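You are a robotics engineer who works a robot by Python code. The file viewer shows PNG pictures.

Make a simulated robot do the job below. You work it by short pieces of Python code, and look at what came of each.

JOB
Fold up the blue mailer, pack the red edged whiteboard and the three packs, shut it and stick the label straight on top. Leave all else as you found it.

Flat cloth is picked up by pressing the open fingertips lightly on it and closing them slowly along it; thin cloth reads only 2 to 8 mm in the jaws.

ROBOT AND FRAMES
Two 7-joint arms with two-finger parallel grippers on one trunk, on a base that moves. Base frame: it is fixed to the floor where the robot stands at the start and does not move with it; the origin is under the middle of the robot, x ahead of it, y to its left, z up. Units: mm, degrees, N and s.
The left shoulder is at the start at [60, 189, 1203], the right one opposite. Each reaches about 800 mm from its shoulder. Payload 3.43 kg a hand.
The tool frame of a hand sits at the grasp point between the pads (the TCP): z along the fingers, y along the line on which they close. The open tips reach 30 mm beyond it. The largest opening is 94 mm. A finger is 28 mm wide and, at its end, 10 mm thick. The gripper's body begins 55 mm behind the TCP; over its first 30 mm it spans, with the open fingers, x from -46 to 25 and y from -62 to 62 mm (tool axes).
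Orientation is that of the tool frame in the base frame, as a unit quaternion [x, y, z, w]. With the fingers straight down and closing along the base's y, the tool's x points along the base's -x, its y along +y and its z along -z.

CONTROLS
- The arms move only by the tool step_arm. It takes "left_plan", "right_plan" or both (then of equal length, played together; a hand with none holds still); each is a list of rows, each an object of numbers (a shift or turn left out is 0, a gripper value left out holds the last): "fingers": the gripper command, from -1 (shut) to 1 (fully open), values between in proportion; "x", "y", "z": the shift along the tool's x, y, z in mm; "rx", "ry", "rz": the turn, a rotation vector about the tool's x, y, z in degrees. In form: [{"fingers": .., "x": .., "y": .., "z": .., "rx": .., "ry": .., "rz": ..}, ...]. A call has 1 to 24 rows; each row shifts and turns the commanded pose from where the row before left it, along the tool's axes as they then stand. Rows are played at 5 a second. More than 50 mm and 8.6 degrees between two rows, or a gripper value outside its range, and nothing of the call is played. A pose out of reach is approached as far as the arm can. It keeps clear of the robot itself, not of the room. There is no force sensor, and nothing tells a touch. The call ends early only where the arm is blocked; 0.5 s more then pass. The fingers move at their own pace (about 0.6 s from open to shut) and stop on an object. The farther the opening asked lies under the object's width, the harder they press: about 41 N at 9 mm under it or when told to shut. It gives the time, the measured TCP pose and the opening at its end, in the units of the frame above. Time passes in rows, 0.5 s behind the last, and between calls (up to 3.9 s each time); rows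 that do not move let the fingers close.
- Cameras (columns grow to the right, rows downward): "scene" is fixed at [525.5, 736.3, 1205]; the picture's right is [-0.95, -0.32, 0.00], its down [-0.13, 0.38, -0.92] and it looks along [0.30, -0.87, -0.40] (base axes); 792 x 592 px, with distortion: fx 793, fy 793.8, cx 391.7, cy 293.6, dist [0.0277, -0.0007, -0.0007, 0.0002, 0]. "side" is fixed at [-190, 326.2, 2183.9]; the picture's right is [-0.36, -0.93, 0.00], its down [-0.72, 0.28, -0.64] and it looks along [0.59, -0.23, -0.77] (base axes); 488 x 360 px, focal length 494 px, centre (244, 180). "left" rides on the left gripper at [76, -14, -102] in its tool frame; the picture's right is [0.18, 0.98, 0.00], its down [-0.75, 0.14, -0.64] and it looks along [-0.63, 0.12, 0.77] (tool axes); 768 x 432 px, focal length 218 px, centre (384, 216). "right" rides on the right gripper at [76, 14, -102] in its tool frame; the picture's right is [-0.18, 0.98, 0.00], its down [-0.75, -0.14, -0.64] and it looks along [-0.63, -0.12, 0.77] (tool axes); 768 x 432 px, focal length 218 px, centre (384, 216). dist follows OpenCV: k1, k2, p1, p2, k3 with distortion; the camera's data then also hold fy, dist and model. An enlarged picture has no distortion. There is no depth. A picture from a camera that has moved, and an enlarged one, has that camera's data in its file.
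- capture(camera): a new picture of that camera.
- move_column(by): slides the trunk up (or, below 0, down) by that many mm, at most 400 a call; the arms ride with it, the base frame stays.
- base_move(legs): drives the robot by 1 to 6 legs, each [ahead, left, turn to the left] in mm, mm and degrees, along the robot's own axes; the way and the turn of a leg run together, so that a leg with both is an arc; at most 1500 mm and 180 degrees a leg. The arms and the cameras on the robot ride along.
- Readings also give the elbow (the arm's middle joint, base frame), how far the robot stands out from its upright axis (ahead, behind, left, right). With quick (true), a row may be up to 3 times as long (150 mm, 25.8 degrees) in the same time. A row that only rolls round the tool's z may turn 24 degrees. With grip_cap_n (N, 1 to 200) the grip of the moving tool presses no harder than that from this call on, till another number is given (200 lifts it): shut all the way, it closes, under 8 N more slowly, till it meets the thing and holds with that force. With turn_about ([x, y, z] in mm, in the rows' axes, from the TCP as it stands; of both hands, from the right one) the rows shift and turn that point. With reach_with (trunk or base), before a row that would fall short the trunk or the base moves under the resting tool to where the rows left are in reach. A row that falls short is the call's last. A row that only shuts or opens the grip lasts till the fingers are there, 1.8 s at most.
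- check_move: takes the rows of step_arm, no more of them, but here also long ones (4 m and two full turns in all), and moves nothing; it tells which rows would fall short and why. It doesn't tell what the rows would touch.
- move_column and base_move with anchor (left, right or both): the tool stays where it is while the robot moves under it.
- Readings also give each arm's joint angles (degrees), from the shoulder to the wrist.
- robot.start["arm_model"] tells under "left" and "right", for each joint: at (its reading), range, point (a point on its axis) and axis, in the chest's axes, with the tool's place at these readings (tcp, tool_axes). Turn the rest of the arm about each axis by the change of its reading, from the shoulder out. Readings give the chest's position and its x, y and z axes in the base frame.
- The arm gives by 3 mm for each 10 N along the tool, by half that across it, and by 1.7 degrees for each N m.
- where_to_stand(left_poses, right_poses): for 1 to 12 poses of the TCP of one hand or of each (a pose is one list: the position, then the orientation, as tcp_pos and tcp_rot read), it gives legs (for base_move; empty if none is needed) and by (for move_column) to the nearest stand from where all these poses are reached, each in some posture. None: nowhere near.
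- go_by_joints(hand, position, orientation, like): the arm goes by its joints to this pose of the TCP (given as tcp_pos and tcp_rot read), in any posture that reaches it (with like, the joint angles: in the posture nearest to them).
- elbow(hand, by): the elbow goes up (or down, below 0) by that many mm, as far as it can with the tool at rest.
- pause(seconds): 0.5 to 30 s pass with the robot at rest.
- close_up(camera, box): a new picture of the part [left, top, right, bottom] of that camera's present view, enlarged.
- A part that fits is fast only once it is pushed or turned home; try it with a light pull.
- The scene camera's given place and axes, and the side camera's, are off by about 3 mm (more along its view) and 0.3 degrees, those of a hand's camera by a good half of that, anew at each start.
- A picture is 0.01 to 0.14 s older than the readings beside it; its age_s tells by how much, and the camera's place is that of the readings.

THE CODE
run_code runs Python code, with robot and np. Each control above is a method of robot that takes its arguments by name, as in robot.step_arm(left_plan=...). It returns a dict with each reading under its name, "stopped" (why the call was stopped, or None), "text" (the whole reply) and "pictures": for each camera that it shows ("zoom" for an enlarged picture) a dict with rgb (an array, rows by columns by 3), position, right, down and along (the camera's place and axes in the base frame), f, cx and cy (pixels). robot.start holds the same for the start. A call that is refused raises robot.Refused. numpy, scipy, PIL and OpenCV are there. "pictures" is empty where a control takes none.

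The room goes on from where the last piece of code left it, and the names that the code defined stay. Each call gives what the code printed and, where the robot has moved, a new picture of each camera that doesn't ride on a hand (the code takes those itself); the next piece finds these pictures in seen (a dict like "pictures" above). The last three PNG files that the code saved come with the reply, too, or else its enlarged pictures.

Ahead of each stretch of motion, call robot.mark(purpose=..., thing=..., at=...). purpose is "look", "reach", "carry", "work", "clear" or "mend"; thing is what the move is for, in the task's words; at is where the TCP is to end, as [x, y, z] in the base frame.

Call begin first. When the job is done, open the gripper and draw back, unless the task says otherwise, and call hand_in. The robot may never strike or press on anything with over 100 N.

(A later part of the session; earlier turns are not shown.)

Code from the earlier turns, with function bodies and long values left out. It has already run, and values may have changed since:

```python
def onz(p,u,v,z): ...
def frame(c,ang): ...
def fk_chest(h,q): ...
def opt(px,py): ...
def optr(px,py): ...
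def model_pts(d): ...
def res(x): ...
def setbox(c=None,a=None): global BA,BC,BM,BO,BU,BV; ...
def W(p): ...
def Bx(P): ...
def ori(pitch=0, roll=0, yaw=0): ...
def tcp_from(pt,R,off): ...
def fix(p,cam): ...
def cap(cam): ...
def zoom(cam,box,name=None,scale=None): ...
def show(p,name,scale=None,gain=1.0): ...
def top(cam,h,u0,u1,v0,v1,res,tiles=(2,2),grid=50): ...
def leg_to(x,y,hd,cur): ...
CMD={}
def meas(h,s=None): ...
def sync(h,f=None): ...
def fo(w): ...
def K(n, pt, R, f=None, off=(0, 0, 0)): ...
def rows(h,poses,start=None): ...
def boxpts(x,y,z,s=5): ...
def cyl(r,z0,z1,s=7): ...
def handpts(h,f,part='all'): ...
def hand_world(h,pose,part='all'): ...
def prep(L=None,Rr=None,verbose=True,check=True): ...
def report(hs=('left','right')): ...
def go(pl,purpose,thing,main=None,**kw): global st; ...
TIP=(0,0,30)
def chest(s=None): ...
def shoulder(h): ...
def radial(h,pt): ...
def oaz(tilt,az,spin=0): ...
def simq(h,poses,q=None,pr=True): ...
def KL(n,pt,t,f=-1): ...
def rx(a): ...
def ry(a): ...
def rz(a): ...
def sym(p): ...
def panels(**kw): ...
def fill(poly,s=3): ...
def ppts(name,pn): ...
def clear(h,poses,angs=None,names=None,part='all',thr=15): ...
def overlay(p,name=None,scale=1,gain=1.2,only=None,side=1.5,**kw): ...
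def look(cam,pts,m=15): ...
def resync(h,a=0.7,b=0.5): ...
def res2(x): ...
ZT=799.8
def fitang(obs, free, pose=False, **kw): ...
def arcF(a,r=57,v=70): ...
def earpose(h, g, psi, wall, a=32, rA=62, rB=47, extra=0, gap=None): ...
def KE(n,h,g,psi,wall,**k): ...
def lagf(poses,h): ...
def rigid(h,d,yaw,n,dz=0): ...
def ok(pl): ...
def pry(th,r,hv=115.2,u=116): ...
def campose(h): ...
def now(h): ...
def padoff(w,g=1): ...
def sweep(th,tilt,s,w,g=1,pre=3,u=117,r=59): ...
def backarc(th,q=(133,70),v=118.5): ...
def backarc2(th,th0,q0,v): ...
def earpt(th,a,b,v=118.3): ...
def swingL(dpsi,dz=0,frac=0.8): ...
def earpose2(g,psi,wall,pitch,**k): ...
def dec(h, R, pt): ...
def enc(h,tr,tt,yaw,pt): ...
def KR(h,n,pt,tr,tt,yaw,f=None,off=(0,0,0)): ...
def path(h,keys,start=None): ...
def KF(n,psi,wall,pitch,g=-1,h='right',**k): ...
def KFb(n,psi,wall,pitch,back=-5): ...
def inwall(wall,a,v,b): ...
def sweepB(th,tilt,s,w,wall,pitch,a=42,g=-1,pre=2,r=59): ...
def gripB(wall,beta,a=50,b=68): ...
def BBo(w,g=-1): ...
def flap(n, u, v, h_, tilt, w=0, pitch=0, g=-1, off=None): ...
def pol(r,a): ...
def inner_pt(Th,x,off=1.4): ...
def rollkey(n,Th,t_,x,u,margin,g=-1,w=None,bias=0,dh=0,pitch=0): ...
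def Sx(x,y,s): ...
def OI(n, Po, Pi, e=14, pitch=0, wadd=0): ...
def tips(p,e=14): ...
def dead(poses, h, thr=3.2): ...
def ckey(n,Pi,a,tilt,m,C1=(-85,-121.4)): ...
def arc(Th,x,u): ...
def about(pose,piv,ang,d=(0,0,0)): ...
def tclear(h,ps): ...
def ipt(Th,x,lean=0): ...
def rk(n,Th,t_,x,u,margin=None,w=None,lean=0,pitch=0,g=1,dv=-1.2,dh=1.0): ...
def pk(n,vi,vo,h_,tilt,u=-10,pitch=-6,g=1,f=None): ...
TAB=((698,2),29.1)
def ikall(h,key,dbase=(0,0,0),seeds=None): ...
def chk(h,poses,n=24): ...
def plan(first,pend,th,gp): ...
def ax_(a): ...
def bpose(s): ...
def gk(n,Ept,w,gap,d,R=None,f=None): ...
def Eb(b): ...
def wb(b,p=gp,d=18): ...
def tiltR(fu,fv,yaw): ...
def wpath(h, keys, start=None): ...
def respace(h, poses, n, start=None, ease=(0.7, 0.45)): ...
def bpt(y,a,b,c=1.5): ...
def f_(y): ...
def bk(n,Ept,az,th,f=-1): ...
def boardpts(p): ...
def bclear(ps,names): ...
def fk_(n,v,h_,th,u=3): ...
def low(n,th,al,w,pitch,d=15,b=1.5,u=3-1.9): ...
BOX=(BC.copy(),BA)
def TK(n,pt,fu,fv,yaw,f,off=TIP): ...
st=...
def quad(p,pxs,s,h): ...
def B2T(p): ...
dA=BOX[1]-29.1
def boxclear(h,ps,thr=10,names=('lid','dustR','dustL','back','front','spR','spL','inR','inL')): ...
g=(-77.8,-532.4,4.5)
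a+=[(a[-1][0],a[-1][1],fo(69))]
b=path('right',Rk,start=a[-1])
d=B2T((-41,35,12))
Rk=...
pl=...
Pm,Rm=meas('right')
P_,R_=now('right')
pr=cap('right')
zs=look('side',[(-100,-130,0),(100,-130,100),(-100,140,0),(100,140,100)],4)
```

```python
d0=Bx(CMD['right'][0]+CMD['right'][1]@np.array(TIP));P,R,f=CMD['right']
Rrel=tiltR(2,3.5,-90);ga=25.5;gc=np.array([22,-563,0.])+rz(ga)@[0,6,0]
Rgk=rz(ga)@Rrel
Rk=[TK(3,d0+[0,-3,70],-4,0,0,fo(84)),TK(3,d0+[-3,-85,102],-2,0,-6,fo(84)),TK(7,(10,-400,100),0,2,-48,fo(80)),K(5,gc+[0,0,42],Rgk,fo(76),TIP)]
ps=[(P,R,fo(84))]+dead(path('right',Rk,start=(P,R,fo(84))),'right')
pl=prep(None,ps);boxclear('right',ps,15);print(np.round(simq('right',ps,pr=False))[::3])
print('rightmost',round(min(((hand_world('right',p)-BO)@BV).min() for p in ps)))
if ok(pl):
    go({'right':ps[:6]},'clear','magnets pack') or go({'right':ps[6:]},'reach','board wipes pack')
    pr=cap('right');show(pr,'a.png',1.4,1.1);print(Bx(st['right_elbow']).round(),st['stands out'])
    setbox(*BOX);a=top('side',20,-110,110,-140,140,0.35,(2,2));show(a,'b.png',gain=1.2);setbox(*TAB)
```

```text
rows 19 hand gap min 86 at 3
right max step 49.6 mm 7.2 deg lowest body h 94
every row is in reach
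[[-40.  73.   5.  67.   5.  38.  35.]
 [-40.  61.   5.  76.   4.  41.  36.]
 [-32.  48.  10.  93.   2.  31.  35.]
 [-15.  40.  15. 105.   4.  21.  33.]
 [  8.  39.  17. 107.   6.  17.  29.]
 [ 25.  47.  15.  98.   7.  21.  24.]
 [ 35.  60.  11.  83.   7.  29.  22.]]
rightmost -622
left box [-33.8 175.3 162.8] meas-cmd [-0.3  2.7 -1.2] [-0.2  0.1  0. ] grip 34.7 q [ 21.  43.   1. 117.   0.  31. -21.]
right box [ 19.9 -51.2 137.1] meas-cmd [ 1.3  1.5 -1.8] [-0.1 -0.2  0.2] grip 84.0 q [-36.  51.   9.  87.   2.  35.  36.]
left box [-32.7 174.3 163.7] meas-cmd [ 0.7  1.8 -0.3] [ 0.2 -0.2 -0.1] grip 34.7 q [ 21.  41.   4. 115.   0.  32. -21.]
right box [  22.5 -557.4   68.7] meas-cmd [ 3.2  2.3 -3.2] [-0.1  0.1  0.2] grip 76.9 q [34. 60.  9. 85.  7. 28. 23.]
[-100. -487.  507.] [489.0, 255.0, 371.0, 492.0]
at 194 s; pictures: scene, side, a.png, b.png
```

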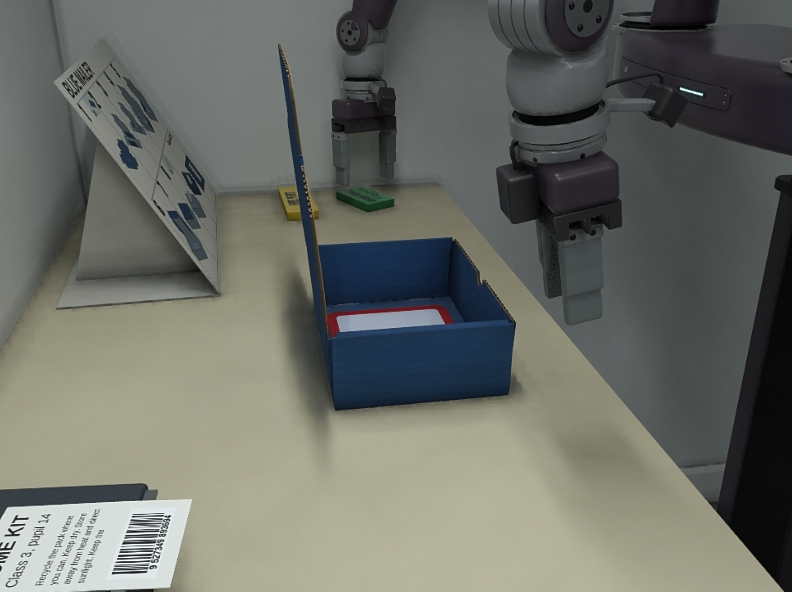

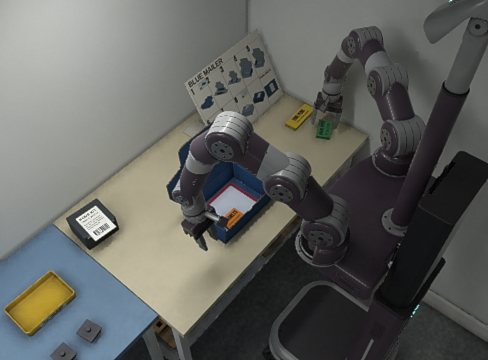

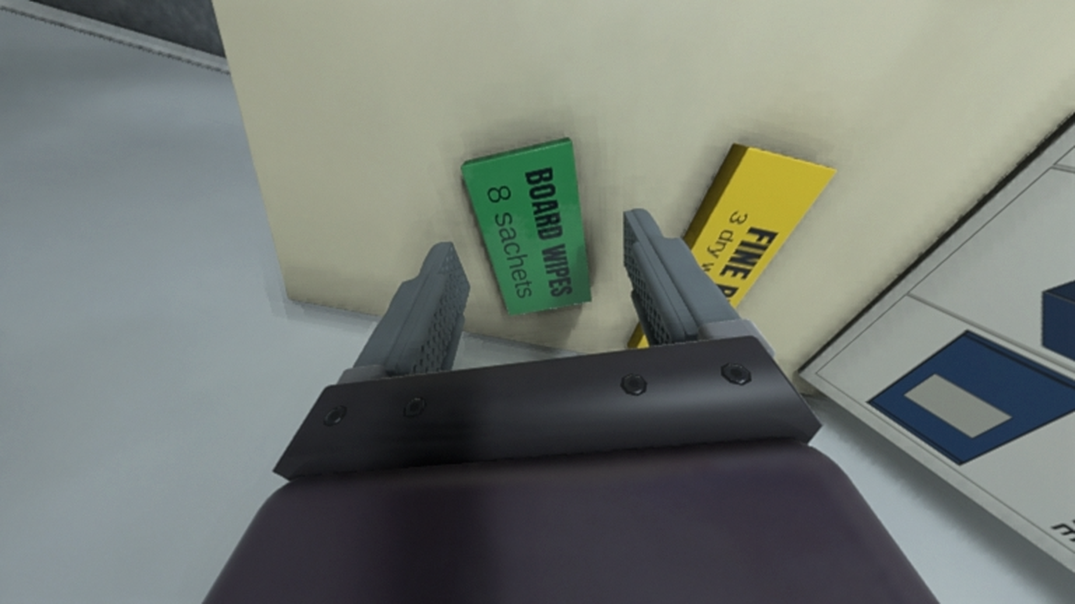

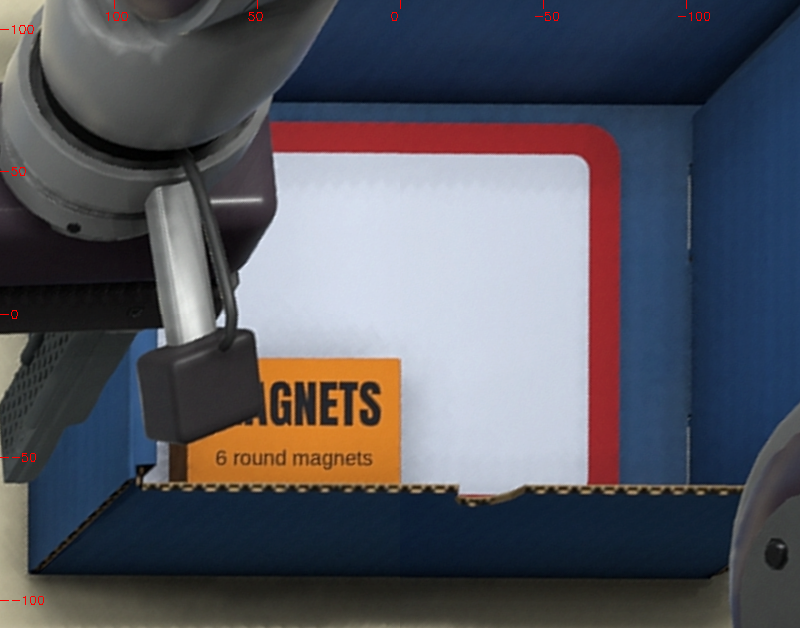

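```python
Q=quad(pr,[(463,168),(571,143),(591,301),(508,317)],1.4,14);quad(pr,[(749,148),(837,169)],1.4,14)
off=Bx(meas('right')[0])-Bx(CMD['right'][0])
cg=(Q.mean(0)+np.array([22,-563,14]))/2;cg[2]=0
gc=cg+rz(ga)@[0,6,0]-off*np.array([.8,.8,0])
a=path('right',[K(3,gc+[0,0,7],Rgk,fo(76),TIP)]);a+=[(a[-1][0],a[-1][1],fo(49))]
d=B2T((29,42,13.5));Rpl=rz(dA)@Rrel;fg=fo(49)
Rk=[K(3,gc+[-3,22,62],Rgk,fg,TIP),K(7,(45,-300,120),rz(10)@Rrel,fg,TIP),K(7,d+[-10,-25,100],Rpl,fg,TIP),K(3,d+[-1,0,38],Rpl,fg,TIP),K(3,d,Rpl,fg,TIP)]
b=path('right',Rk,start=a[-1])
pl=prep(None,a+b,check=False);boxclear('right',b,14);print(np.round(simq('right',a+b,pr=False))[::4]);chk('right',a+b)
```

```text
[[-20.4, -532.0], [27.2, -508.0], [69.1, -591.8], [19.8, -617.9]] centre [  23.9 -562.4] sides [np.float64(94.8), np.float64(53.3), np.float64(93.7), np.float64(55.8)] ang [np.float64(115.1), np.float64(26.8), np.float64(-63.4), np.float64(-152.1)]
[[110.3, -488.3], [159.5, -485.1]] centre [ 134.9 -486.7] sides [np.float64(49.3), np.float64(49.3)] ang [np.float64(-176.3), np.float64(3.7)]
rows 27 hand gap min 72 at 22
right max step 49.1 mm 3.0 deg lowest body h 89
[[ 34.  62.   9.  84.   8.  27.  22.]
 [ 34.  62.  10.  84.   8.  26.  22.]
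 [ 27.  49.  11.  97.   9.  25.  31.]
 [  5.  41.  11. 106.  11.  21.  62.]
 [-20.  47.   7.  98.   7.  26.  98.]
 [-35.  61.   0.  76.   3.  39. 122.]
 [-37.  76.  -1.  62.   3.  39. 124.]]
every row is in reach
at 194 s; pictures: scene, side
```

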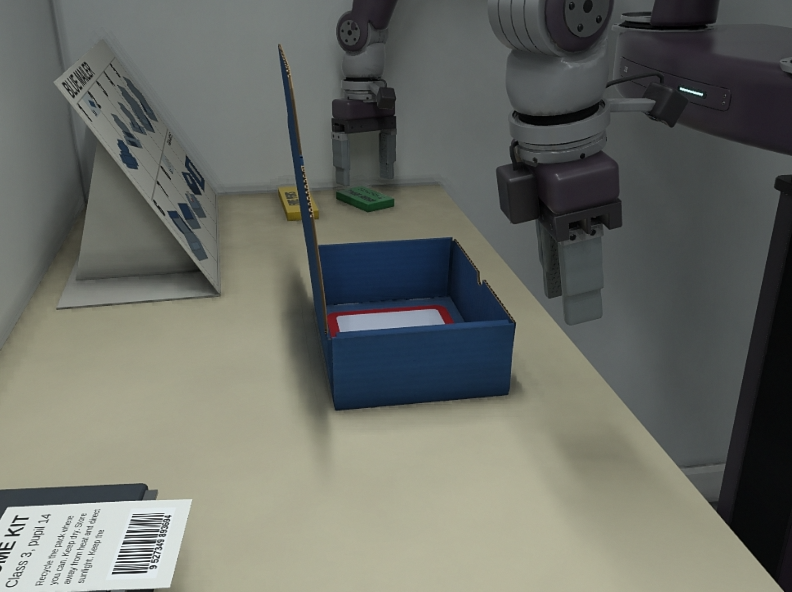

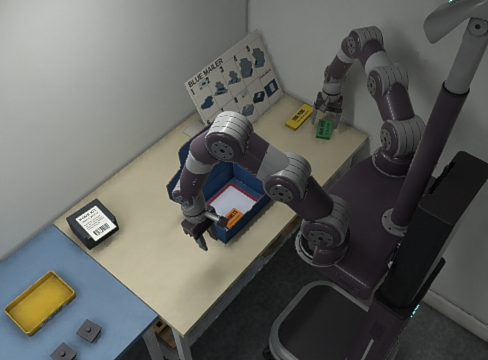

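```python
for p in a: print(Bx(p[0]).round(1),tips(p,0))
print()
for p in b: print(Bx(p[0]).round(1),tips(p,0))
print(BOX,TAB,dA)
```

```text
[  18.8 -560.2   61. ] (array([ -15.6, -574.5,   29.8]), array([  53.5, -541.6,   32.4]), 76.5)
[  18.1 -560.8   47. ] (array([ -16.1, -575.1,   15.8]), array([  52.7, -542.3,   18.4]), 76.3)
[  17.7 -561.3   36.9] (array([ -16.5, -575.5,    5.7]), array([  52.1, -542.8,    8.3]), 76.0)
[  17.7 -561.3   36.9] (array([  -4.3, -569.7,    6.1]), array([  39.9, -548.6,    7.9]), 49.0)

[  16.6 -556.1   53.4] (array([  -5.3, -564.5,   22.6]), array([  38.9, -543.4,   24.3]), 49.0)
[  15.3 -548.9   74.8] (array([  -6.7, -557.3,   44. ]), array([  37.6, -536.3,   45.7]), 49.0)
[  14.7 -539.3   91.9] (array([  -7.3, -547.7,   61.1]), array([  36.9, -526.6,   62.9]), 49.0)
[  15.7 -522.4  104. ] (array([  -6.3, -530.6,   73.2]), array([  38.1, -510.1,   74.9]), 49.0)
[  18.7 -495.8  115.7] (array([  -3.6, -503.4,   84.9]), array([  41.5, -484.2,   86.6]), 49.0)
[  23.  -461.9  126.5] (array([ 4.000e-01, -4.686e+02,  9.580e+01]), array([  46.3, -451.3,   97.4]), 49.0)
[  28.2 -423.1  135.9] (array([   5.4, -428.7,  105.2]), array([  52. , -413.7,  106.8]), 49.0)
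[  33.8 -381.9  143.3] (array([  10.7, -386.2,  112.5]), array([  58.1, -373.7,  114.2]), 49.0)
[  39.3 -340.7  148.2] (array([  16.1, -343.9,  117.4]), array([  63.9, -333.6,  119.1]), 49.0)
[  44.3 -302.   149.9] (array([  20.9, -304.2,  119.1]), array([  69.1, -295.8,  120.9]), 49.0)
[  49.  -261.2  149.8] (array([  25.5, -262.6,  119.1]), array([  74. , -255.7,  120.7]), 49.0)
[  54.1 -214.5  149.5] (array([  30.5, -215.1,  118.8]), array([  79.2, -209.9,  120.3]), 49.0)
[  59.3 -165.7  148.9] (array([  35.7, -165.5,  118.2]), array([  84.5, -161.9,  119.7]), 49.0)
[  64.5 -118.4  148. ] (array([  40.9, -117.6,  117.3]), array([  89.9, -115.5,  118.8]), 49.0)
[ 69.5 -76.4 146.8] (array([ 46. , -75. , 116.1]), array([ 94.9, -74.1, 117.7]), 49.0)
[ 74.1 -43.5 145.3] (array([ 50.6, -41.7, 114.5]), array([ 99.6, -41.6, 116.2]), 49.0)
[ 78.  -23.2 143.4] (array([ 54.6, -21.2, 112.6]), array([103.6, -21.5, 114.4]), 49.0)
[ 81.8 -11.1 129.9] (array([58.4, -9.1, 99.2]), array([107.4,  -9.4, 100.9]), 49.0)
[ 85.2  -1.9 104. ] (array([61.8,  0.1, 73.3]), array([ 1.108e+02, -1.000e-01,  7.500e+01]), 49.0)
[87.   1.8 81.4] (array([63.6,  3.8, 50.6]), array([112.6,   3.5,  52.4]), 49.0)
[87.5  1.8 66. ] (array([64.1,  3.8, 35.2]), array([113. ,   3.5,  36.9]), 49.0)
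[87.8  1.8 52.6] (array([64.4,  3.8, 21.8]), array([113.4,   3.5,  23.5]), 49.0)
[88.   1.8 43.4] (array([64.6,  3.8, 12.6]), array([113.6,   3.5,  14.4]), 49.0)
(array([768.9576421 ,  -2.28445377]), np.float64(28.887161380832463)) ((698, 2), 29.1) -0.2128386191675382
at 194 s; pictures: none, as the robot has not moved
```

```python
p=cap('right');show(p,'r.png',1.5)
p2=cap('side');show(p2,'s.png',2)
p3=cap('scene');show(p3,'c.png',1.3)
```

```text
at 194 s; pictures: r.png, s.png, c.png
```

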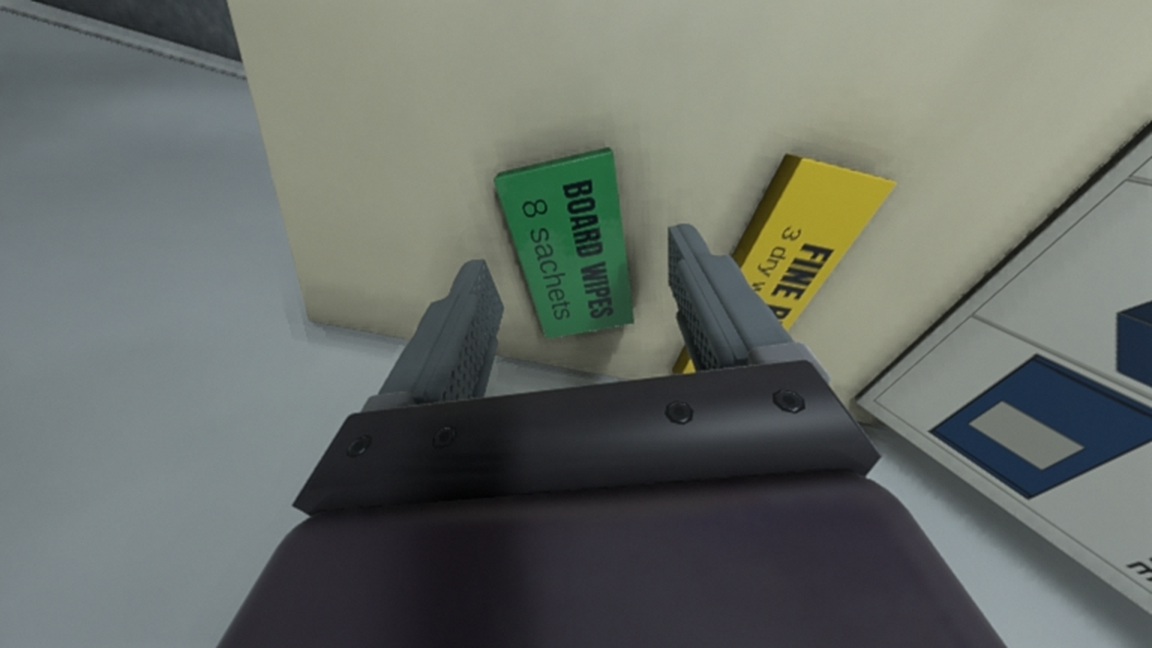

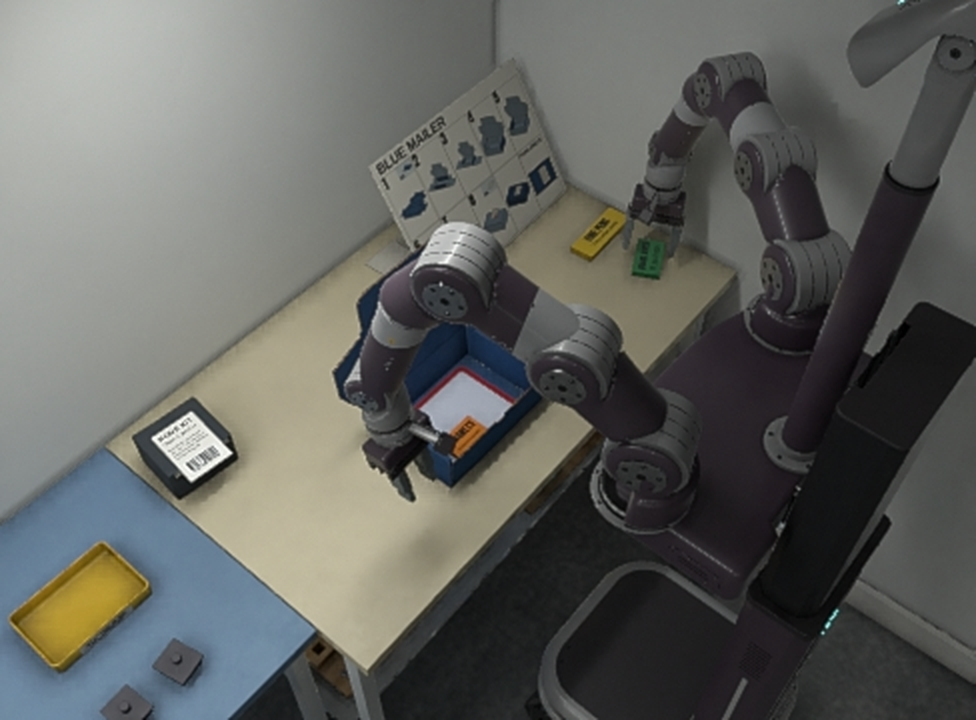

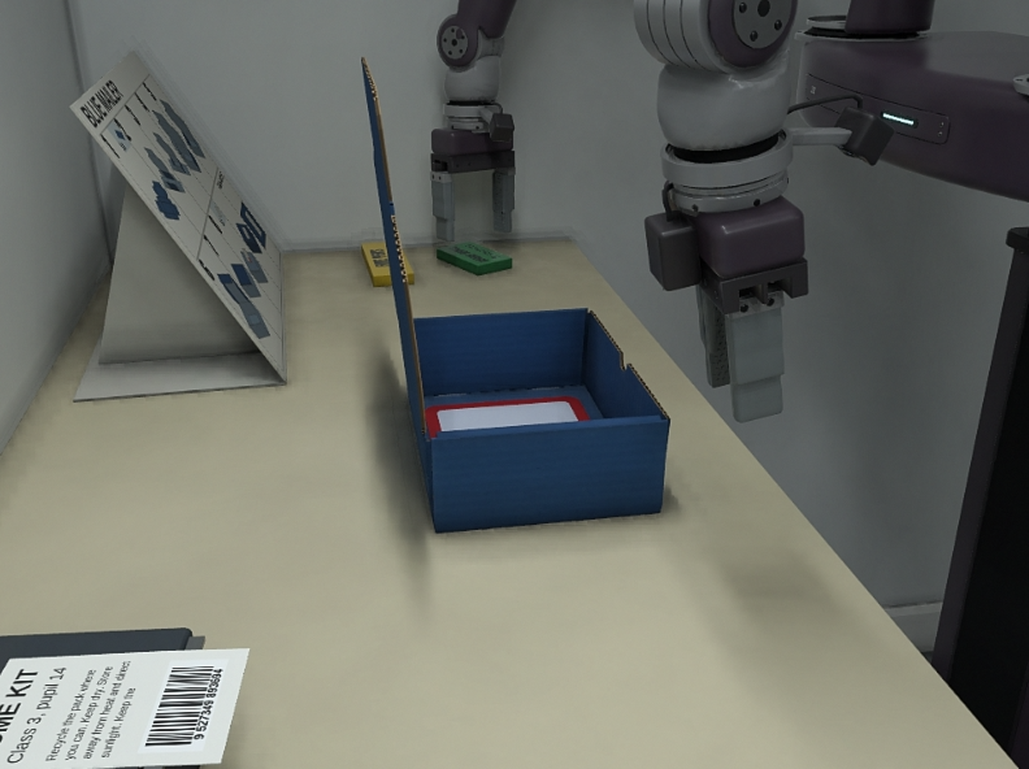

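```python
pl=prep(None,a)
s=go(pl,'reach','board wipes pack')
print(s,st['right_grip_width'],Bx(st['right_tcp_pos']).round(1))
p=cap('right');show(p,'r.png',1.5)
```

```text
rows 4 hand gap min 589 at 0
right max step 14.0 mm 0.0 deg lowest body h 89
every row is in reach
left box [-32.7 174.3 163.7] meas-cmd [ 0.8  1.7 -0.3] [ 0.2 -0.2 -0.1] grip 34.7 q [ 21.  41.   4. 115.   0.  32. -21.]
right box [  19.9 -559.6   35.9] meas-cmd [ 2.2  1.7 -1. ] [-0.1 -0.1  0.2] grip 53.7 q [35. 65. 10. 81.  8. 26. 21.]
None 53.7 [  19.9 -559.6   35.9]
at 195 s; pictures: scene, side, r.png
```

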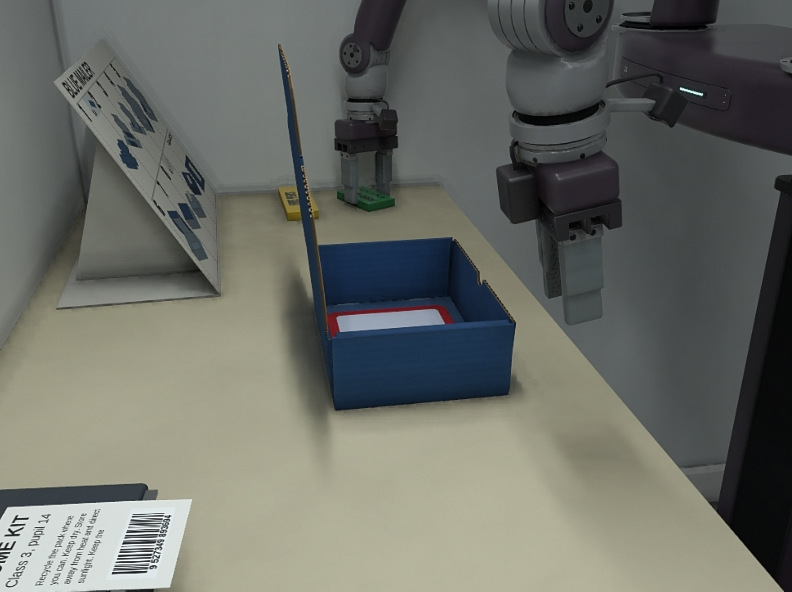

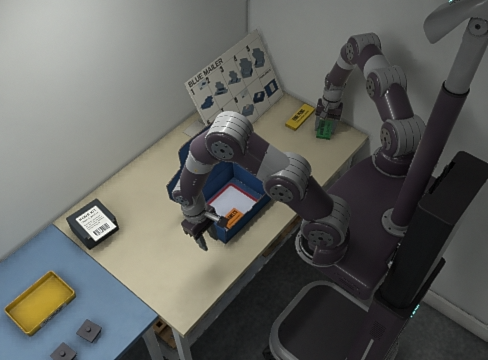

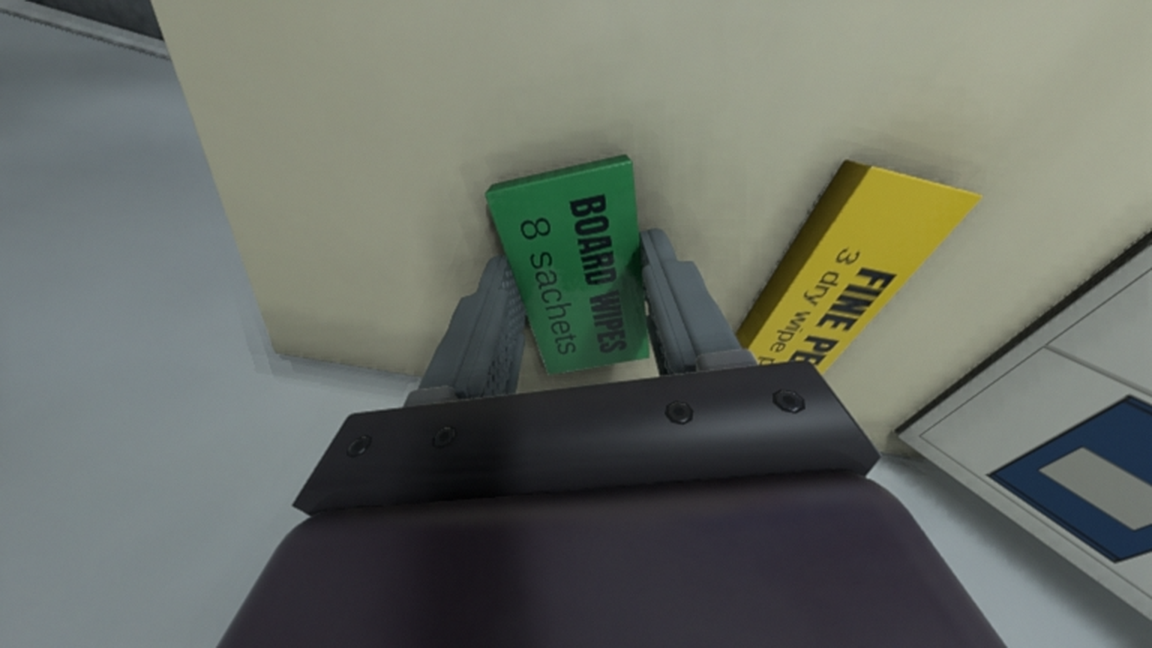

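```python
pl=prep(None,b[:20])
s=go(pl,'carry','board wipes pack')
p=cap('right');show(p,'r.png',1.5)
z=look('side',[B2T((-100,-130,0)),B2T((100,130,0)),B2T((-100,130,80)),B2T((100,-130,80))]);show(z,'z.png')
```

```text
rows 20 hand gap min 72 at 18
right max step 49.1 mm 3.0 deg lowest body h 105
every row is in reach
left box [-34.  173.9 164.5] meas-cmd [-0.5  1.3  0.5] [ 0.1 -0.1 -0.1] grip 34.7 q [ 21.  41.   4. 115.   0.  31. -21.]
right box [91.   4.3 82.2] meas-cmd [4.  2.5 0.8] [-0.1 -0.2  0. ] grip 53.7 q [-36.  72.   2.  62.   2.  40. 124.]
at 200 s; pictures: scene, side, r.png, z.png
```

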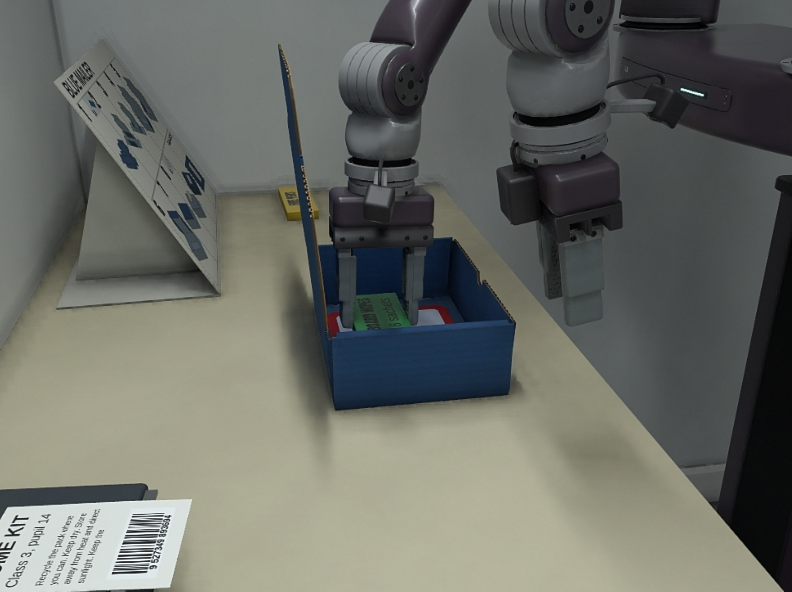

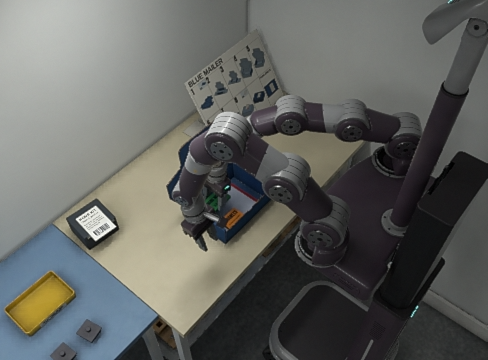

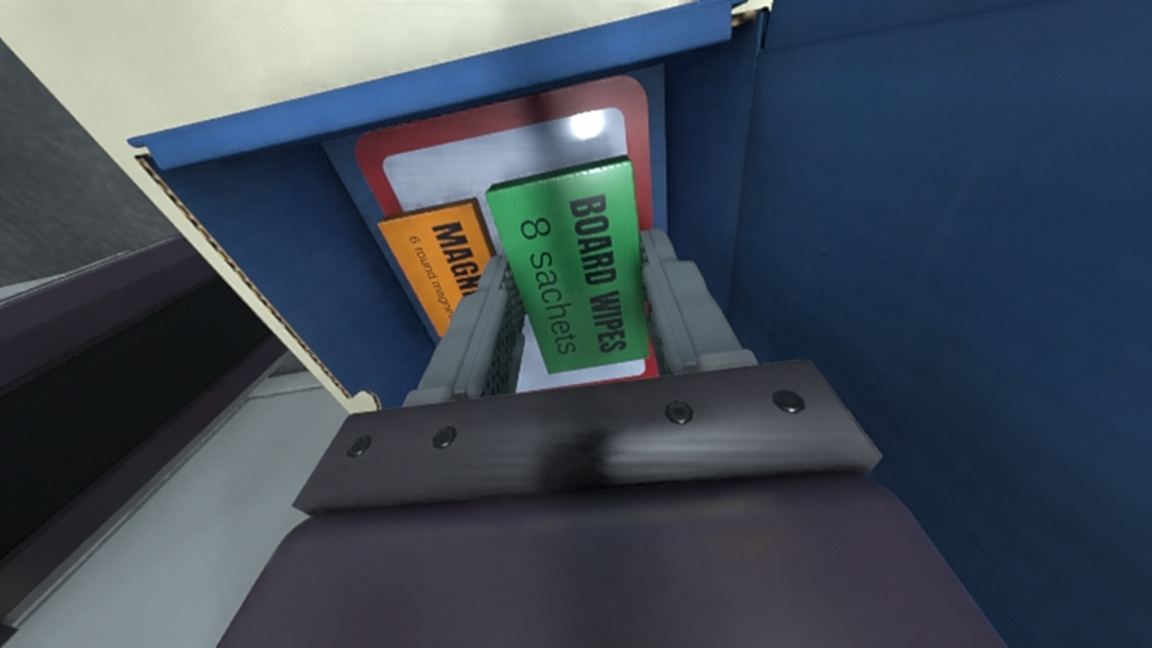

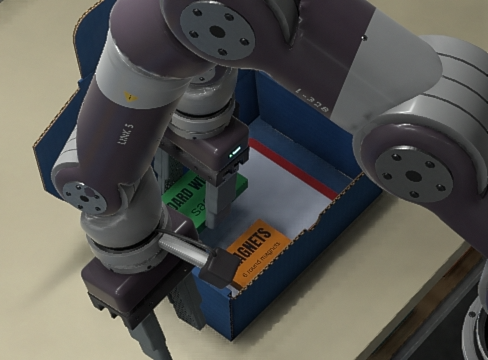

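```python
Rg=b[-1][1]
low=[(b[20][0]+BM@np.array([-.5,0,0]),Rg,b[20][2]),(b[21][0]+BM@np.array([-1,0,-1]),Rg,b[21][2]),(b[22][0]+BM@np.array([-1,0,-1.8]),Rg,b[22][2])]
Rb=BM.T@Rg;print(Rb.round(3))
P0=Bx(low[-1][0])
st0=(low[-1][0],Rg,fo(61))
keys=[K(2,P0+[-1,0,38],Rb,fo(61)),K(3,P0+[-8,-22,100],Rb,fo(64)),TK(6,(85,-260,122),3,-1,-89,fo(72)),TK(6,(128,-500,92),3,-3.5,-87,fo(74)),TK(4,(132.5,-547,40),3,-4,-86.7,fo(74))]
c=path('right',keys,st0)
c=dead([st0]+c,'right')
for p in c: print(Bx(p[0]).round(0),round((p[2]+1)*47))
boxclear('right',low+c,thr=12)
sv=CMD['right'];CMD['right']=low[-1];r=rows('right',c);CMD['right']=sv
print(max(np.linalg.norm([q['x'],q['y'],q['z']]) for q in r))
chk('right',low+c)
qs=simq('right',low+c,pr=False);print(np.array(qs)[::4].round(0))
```

```text
[[ 0.003  0.999  0.035]
 [ 0.998 -0.005  0.061]
 [ 0.061  0.035 -0.998]]
[87.  2. 42.] 61
[87.  2. 59.] 61
[86.  2. 80.] 61
[ 84.  -1. 104.] 61
[ 81.  -9. 128.] 61
[ 79. -20. 142.] 61
[ 79. -40. 145.] 65
[ 80. -75. 147.] 65
[  80. -119.  149.] 65
[  81. -167.  151.] 69
[  82. -216.  152.] 69
[  83. -259.  152.] 69
[  87. -302.  151.] 69
[  95. -349.  147.] 73
[ 105. -396.  143.] 73
[ 114. -438.  136.] 73
[ 122. -474.  129.] 73
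[ 126. -498.  122.] 73
[ 128. -514.  111.] 73
[ 129. -527.   95.] 73
[ 130. -538.   80.] 73
[ 131. -545.   70.] 73
3 tip [28. 42. 12.] {'back': 11.6}
48.58673983027372
every row is in reach
[[-36.  75.   2.  61.   3.  39. 123.]
 [-36.  76.   2.  60.   3.  38. 123.]
 [-35.  60.   3.  74.   3.  39. 122.]
 [-20.  48.   9.  91.  -1.  29. 109.]
 [  3.  47.  10.  93.  -4.  27.  88.]
 [ 19.  61.   5.  76.  -4.  35.  70.]
 [ 24.  72.   3.  64.  -4.  36.  65.]]
at 200 s; pictures: scene, side
```

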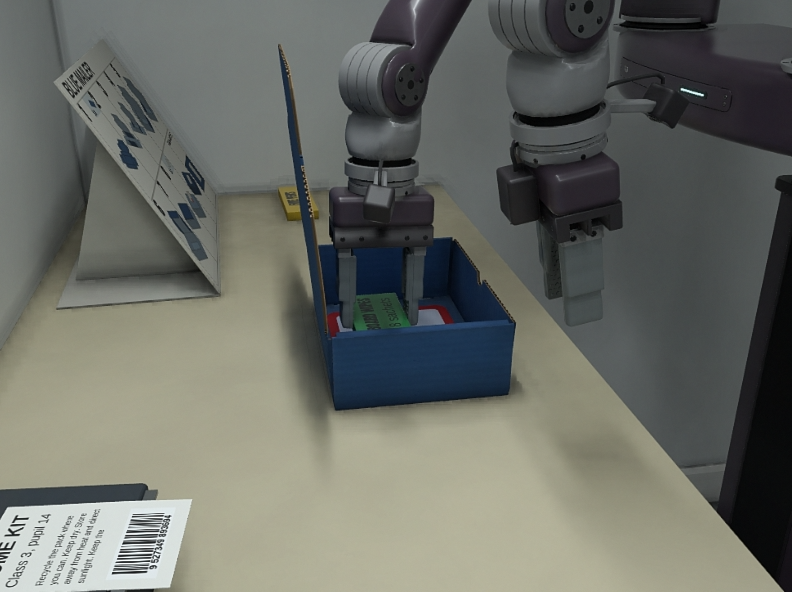

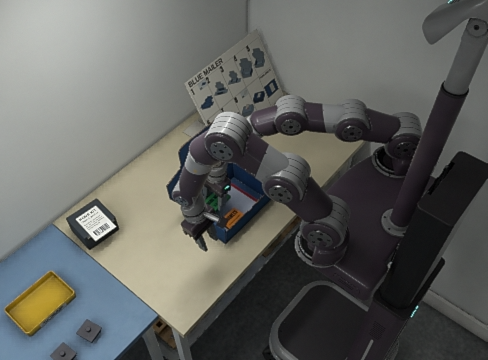

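```python
s=go(prep(None,low,verbose=False),'carry','board wipes pack')
if not s: s=go(prep(None,c[:6],verbose=False),'clear','board wipes pack')
p=cap('right');show(p,'r0.png',1.5)
if not s: s=go(prep(None,c[6:],verbose=False),'reach','fine pens pack')
pY=cap('right');show(pY,'r.png',1.5)
```

```text
left box [-34.1 174.  164.5] meas-cmd [-0.6  1.5  0.5] [ 0.1 -0.1 -0.1] grip 34.7 q [ 21.  41.   4. 115.   0.  31. -21.]
right box [88.1  4.4 43.2] meas-cmd [1.1 2.6 1.6] [-0.1 -0.2  0. ] grip 53.7 q [-37.  78.   2.  58.   2.  38. 124.]
left box [-34.  174.  164.5] meas-cmd [-0.5  1.4  0.5] [ 0.1 -0.1 -0.1] grip 34.7 q [ 21.  41.   4. 115.   0.  32. -21.]
right box [ 78.4 -20.9 142.4] meas-cmd [-0.6 -0.7  0.8] [-0.2 -0.3  0. ] grip 60.7 q [-35.  59.   5.  74.   2.  39. 122.]
left box [-33.4 174.4 164.9] meas-cmd [0.1 1.8 0.9] [ 0.1 -0.1 -0.1] grip 34.7 q [ 21.  41.   4. 115.   0.  32. -21.]
right box [ 132.6 -543.7   69.1] meas-cmd [ 1.7  1.2 -0.8] [-0.1 -0.1 -0.1] grip 73.0 q [24. 70.  7. 63. -4. 35. 65.]
at 208 s; pictures: scene, side, r0.png, r.png
```

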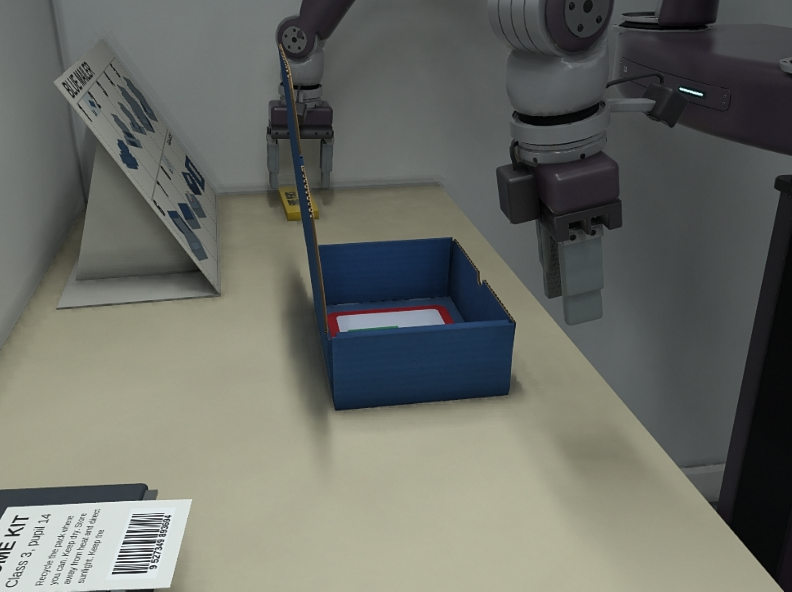

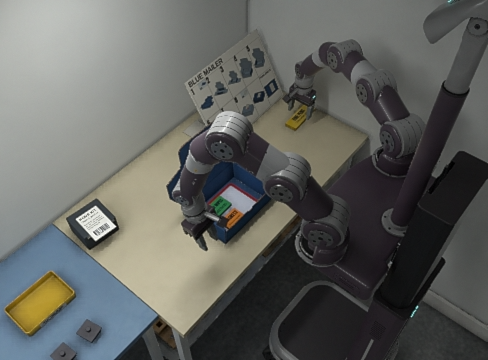

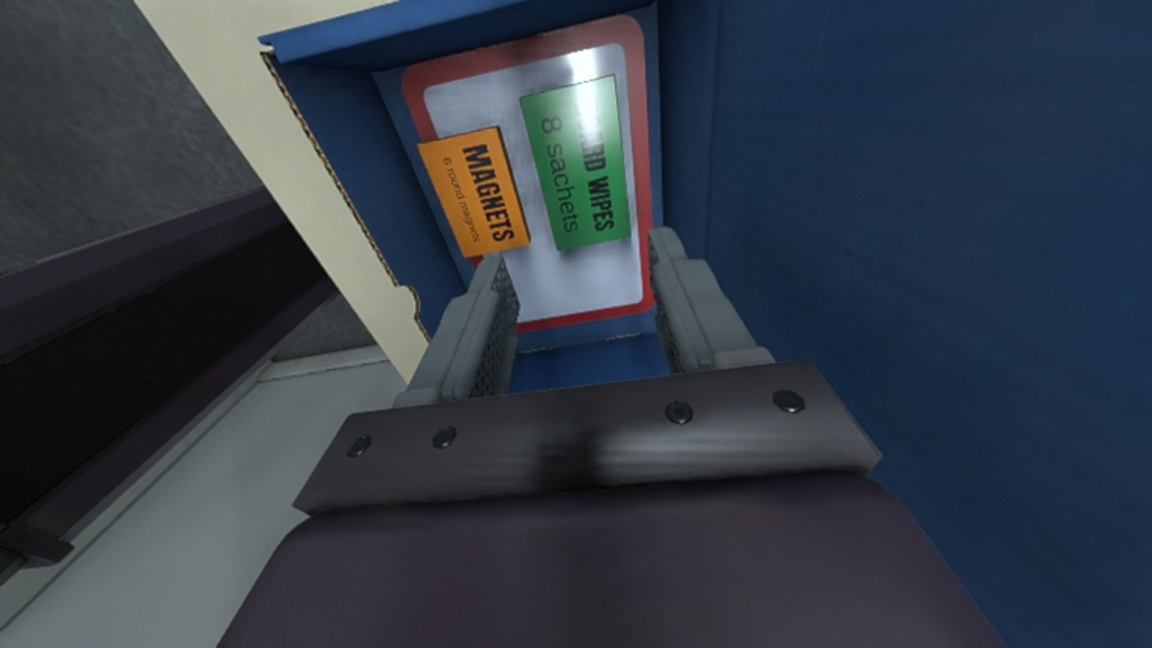

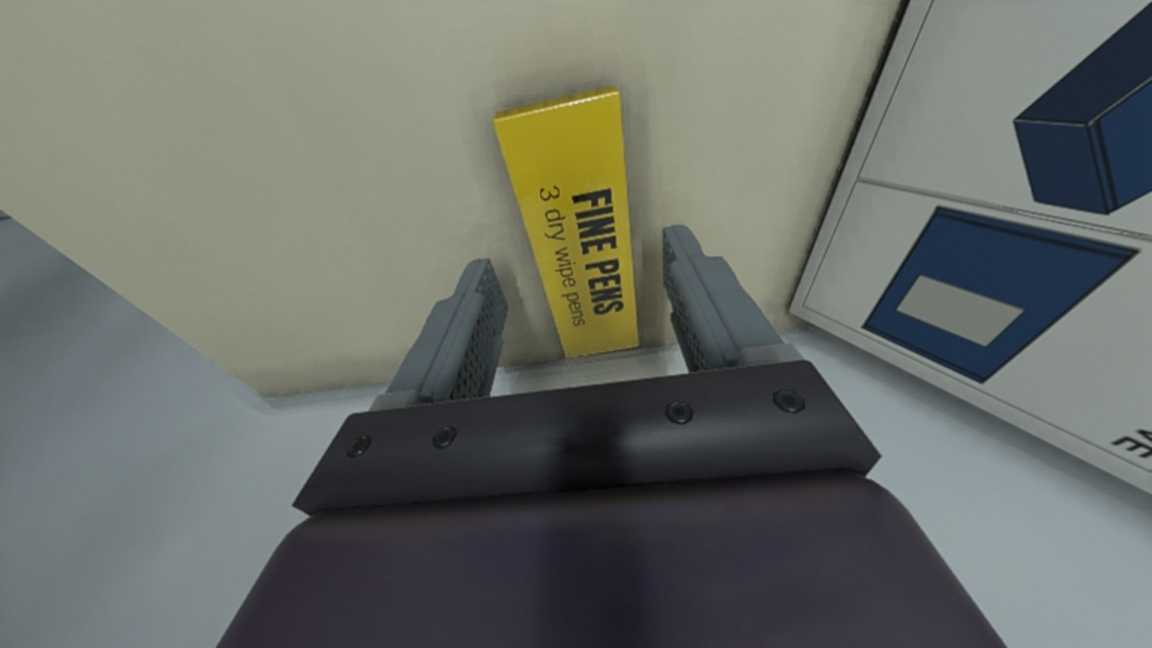

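```python
Qy=quad(pY,[(494,119),(619,91),(638,347),(565,357)],1.5,14)
Qg=quad(p,[(520,97),(615,74),(629,236),(557,250)],1.5,18)
Qm=quad(p,[(418,144),(497,126),(529,244),(464,258)],1.5,22)
print(tips((*meas('right'),CMD['right'][2]),0),tips((*now('right'),CMD['right'][2]),0))
```

```text
[[108.2, -488.8], [157.3, -486.6], [164.7, -633.5], [113.9, -633.9]] centre [ 136.  -560.7] sides [np.float64(145.2), np.float64(49.1), np.float64(147.0), np.float64(50.8)] ang [np.float64(92.2), np.float64(2.6), np.float64(-87.1), np.float64(-179.5)]
[[61.9, 47.3], [116.7, 47.3], [115.4, -47.5], [61.8, -47.7]] centre [88.9 -0.1] sides [np.float64(94.9), np.float64(54.8), np.float64(94.9), np.float64(53.5)] ang [np.float64(89.9), np.float64(0.1), np.float64(-90.8), np.float64(-179.8)]
[[-4.3, 36.5], [45.2, 36.3], [43.6, -37.6], [-6.0, -38.5]] centre [19.6 -0.8] sides [np.float64(75.1), np.float64(49.5), np.float64(73.9), np.float64(49.7)] ang [np.float64(88.7), np.float64(-0.2), np.float64(-91.2), np.float64(-178.9)]
(array([  98. , -548. ,   37.4]), array([ 170.5, -543.8,   41.1]), 72.7) (array([  96.8, -548.3,   39.1]), array([ 169.3, -544. ,   42.7]), 72.7)
at 208 s; pictures: none, as the robot has not moved
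```

```python
off=np.array([1.7,1.2,-0.8])
a=path('right',[TK(3,np.array([135.3,-546.5,6.3])-off,3,-4,-87.4,CMD['right'][2])]);a=a+[(a[-1][0],a[-1][1],fo(43.5))]
T_=B2T((-12.5,-55,0))-np.array([1.2,2,0])
f=fo(43.5)
keys=[TK(3,(127,-528,55),3,-3.5,-82,f),TK(5,(80,-385,108),3,-1,-52,f),TK(5,(42,-205,112),3.5,0,-18,f),TK(3,(T_[0]-3,-108,104),4,0.5,-2,f),TK(2,(T_[0]-1,T_[1],72),4,0.5,dA,f),TK(4,(T_[0],T_[1],11.5),4,0.5,dA,f)]
b=path('right',keys,a[-1])
# pack corners in tool frame
Pg,Rg_,_=a[-1];Pg=Pg+BM@off
cor=np.array([W((q[0],q[1],h)) for q in Qy for h in (0,14)]);ct=(cor-Pg)@Rg_
setbox(*BOX)
for p in b:
    C=np.array([Bx(x) for x in ct@p[1].T+p[0]])
    print(Bx(p[0]).round(0),'pack u',C[:,0].min().round(0),C[:,0].max().round(0),'v',C[:,1].min().round(0),C[:,1].max().round(0),'h',C[:,2].min().round(1))
setbox(*TAB)
boxclear('right',b,thr=12)
sv=CMD['right'];CMD['right']=a[-1];r=rows('right',b);CMD['right']=sv
print(max(np.linalg.norm([q['x'],q['y'],q['z']]) for q in r),max(np.linalg.norm([q['rx'],q['ry'],q['rz']]) for q in r))
chk('right',a+b)
qs=simq('right',a+b,pr=False);print(np.array(qs)[::3].round(0))
```

```text
[  72. -503.   51.] pack u 45.0 106.0 v -593.0 -444.0 h 14.5
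[  70. -496.   69.] pack u 42.0 106.0 v -587.0 -437.0 h 32.3
[  67. -488.   85.] pack u 36.0 107.0 v -579.0 -428.0 h 48.2
[  62. -472.   98.] pack u 27.0 106.0 v -563.0 -411.0 h 61.3
[  52. -446.  112.] pack u 13.0 105.0 v -537.0 -384.0 h 74.4
[  41. -414.  124.] pack u -4.0 102.0 v -504.0 -351.0 h 86.0
[  30. -380.  134.] pack u -20.0 99.0 v -467.0 -317.0 h 94.7
[  20. -346.  138.] pack u -34.0 96.0 v -430.0 -285.0 h 98.9
[  10. -313.  139.] pack u -47.0 92.0 v -392.0 -254.0 h 100.4
[  -0. -276.  140.] pack u -60.0 87.0 v -350.0 -221.0 h 101.6
[  -9. -239.  141.] pack u -71.0 81.0 v -306.0 -188.0 h 102.6
[ -16. -202.  142.] pack u -78.0 76.0 v -261.0 -155.0 h 103.3
[ -19. -167.  142.] pack u -81.0 75.0 v -218.0 -125.0 h 103.7
[ -19. -129.  141.] pack u -80.0 74.0 v -171.0 -93.0 h 103.0
[-19. -92. 138.] pack u -78.0 73.0 v -125.0 -62.0 h 100.5
[-19. -70. 134.] pack u -76.0 72.0 v -98.0 -43.0 h 96.5
[-18. -61. 121.] pack u -75.0 73.0 v -87.0 -35.0 h 83.2
[-17. -57. 102.] pack u -74.0 74.0 v -83.0 -31.0 h 64.5
[-16. -57.  85.] pack u -73.0 74.0 v -83.0 -31.0 h 47.7
[-16. -57.  68.] pack u -73.0 74.0 v -83.0 -31.0 h 30.2
[-16. -57.  52.] pack u -73.0 74.0 v -83.0 -31.0 h 14.8
[-16. -57.  41.] pack u -73.0 75.0 v -83.0 -31.0 h 4.0
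38.55412801714857 7.111093803031313
every row is in reach
[[ 24.  72.   7.  61.  -4.  36.  65.]
 [ 24.  76.   7.  58.  -4.  35.  66.]
 [ 22.  65.   9.  68.  -4.  34.  62.]
 [ 16.  51.  13.  84.  -2.  28.  51.]
 [  4.  41.  17.  96.  -2.  22.  42.]
 [-12.  38.  19. 101.  -3.  19.  38.]
 [-27.  43.  16.  94.  -4.  23.  35.]
 [-31.  51.  16.  87.  -4.  23.  34.]
 [-31.  58.  17.  82.  -5.  19.  35.]]
at 208 s; pictures: scene, side
```

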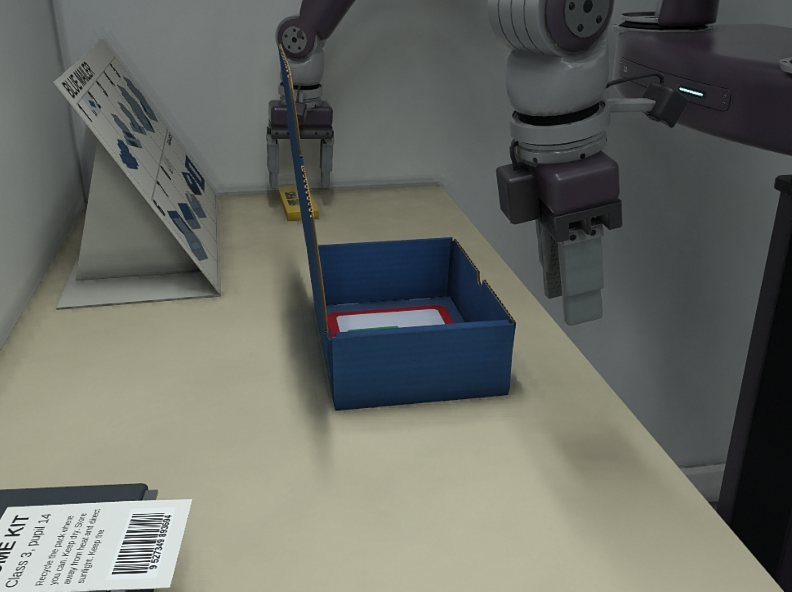

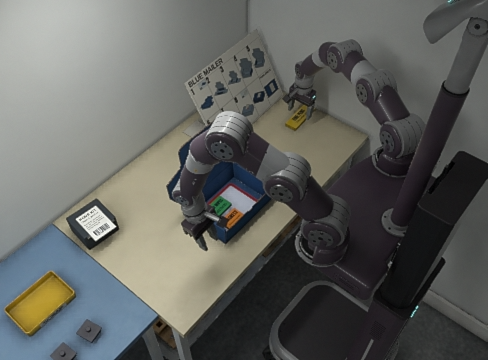

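```python
s=go(prep(None,a,verbose=False),'reach','fine pens pack')
w=st['right_grip_width']
if not s and 45<w<52:
    s=go(prep(None,b[:18],verbose=False),'carry','fine pens pack')
p=cap('right');show(p,'r.png',1.5)
z=look('side',[B2T((-100,-130,0)),B2T((100,130,0)),B2T((-100,130,80)),B2T((100,-130,80))]);show(z,'z.png')
```

```text
left box [-33.4 174.5 164.9] meas-cmd [0.1 1.9 0.9] [ 0.1 -0.1 -0.1] grip 34.7 q [ 21.  41.   4. 115.   0.  31. -21.]
right box [ 134.3 -543.3   38.5] meas-cmd [2.3 2.3 1.5] [-0.   0.1  0.1] grip 48.3 q [24. 76.  7. 58. -4. 35. 66.]
left box [-34.5 175.2 163.9] meas-cmd [-1.   2.6 -0.1] [ 0.1 -0.1 -0.1] grip 34.7 q [ 21.  40.   6. 114.   0.  32. -21.]
right box [ 42.4 -95.3 102.5] meas-cmd [-0.5  0.2  0.6] [-0. -0. -0.] grip 48.3 q [-31.  51.  15.  88.  -5.  22.  35.]
at 214 s; pictures: scene, side, r.png, z.png
```

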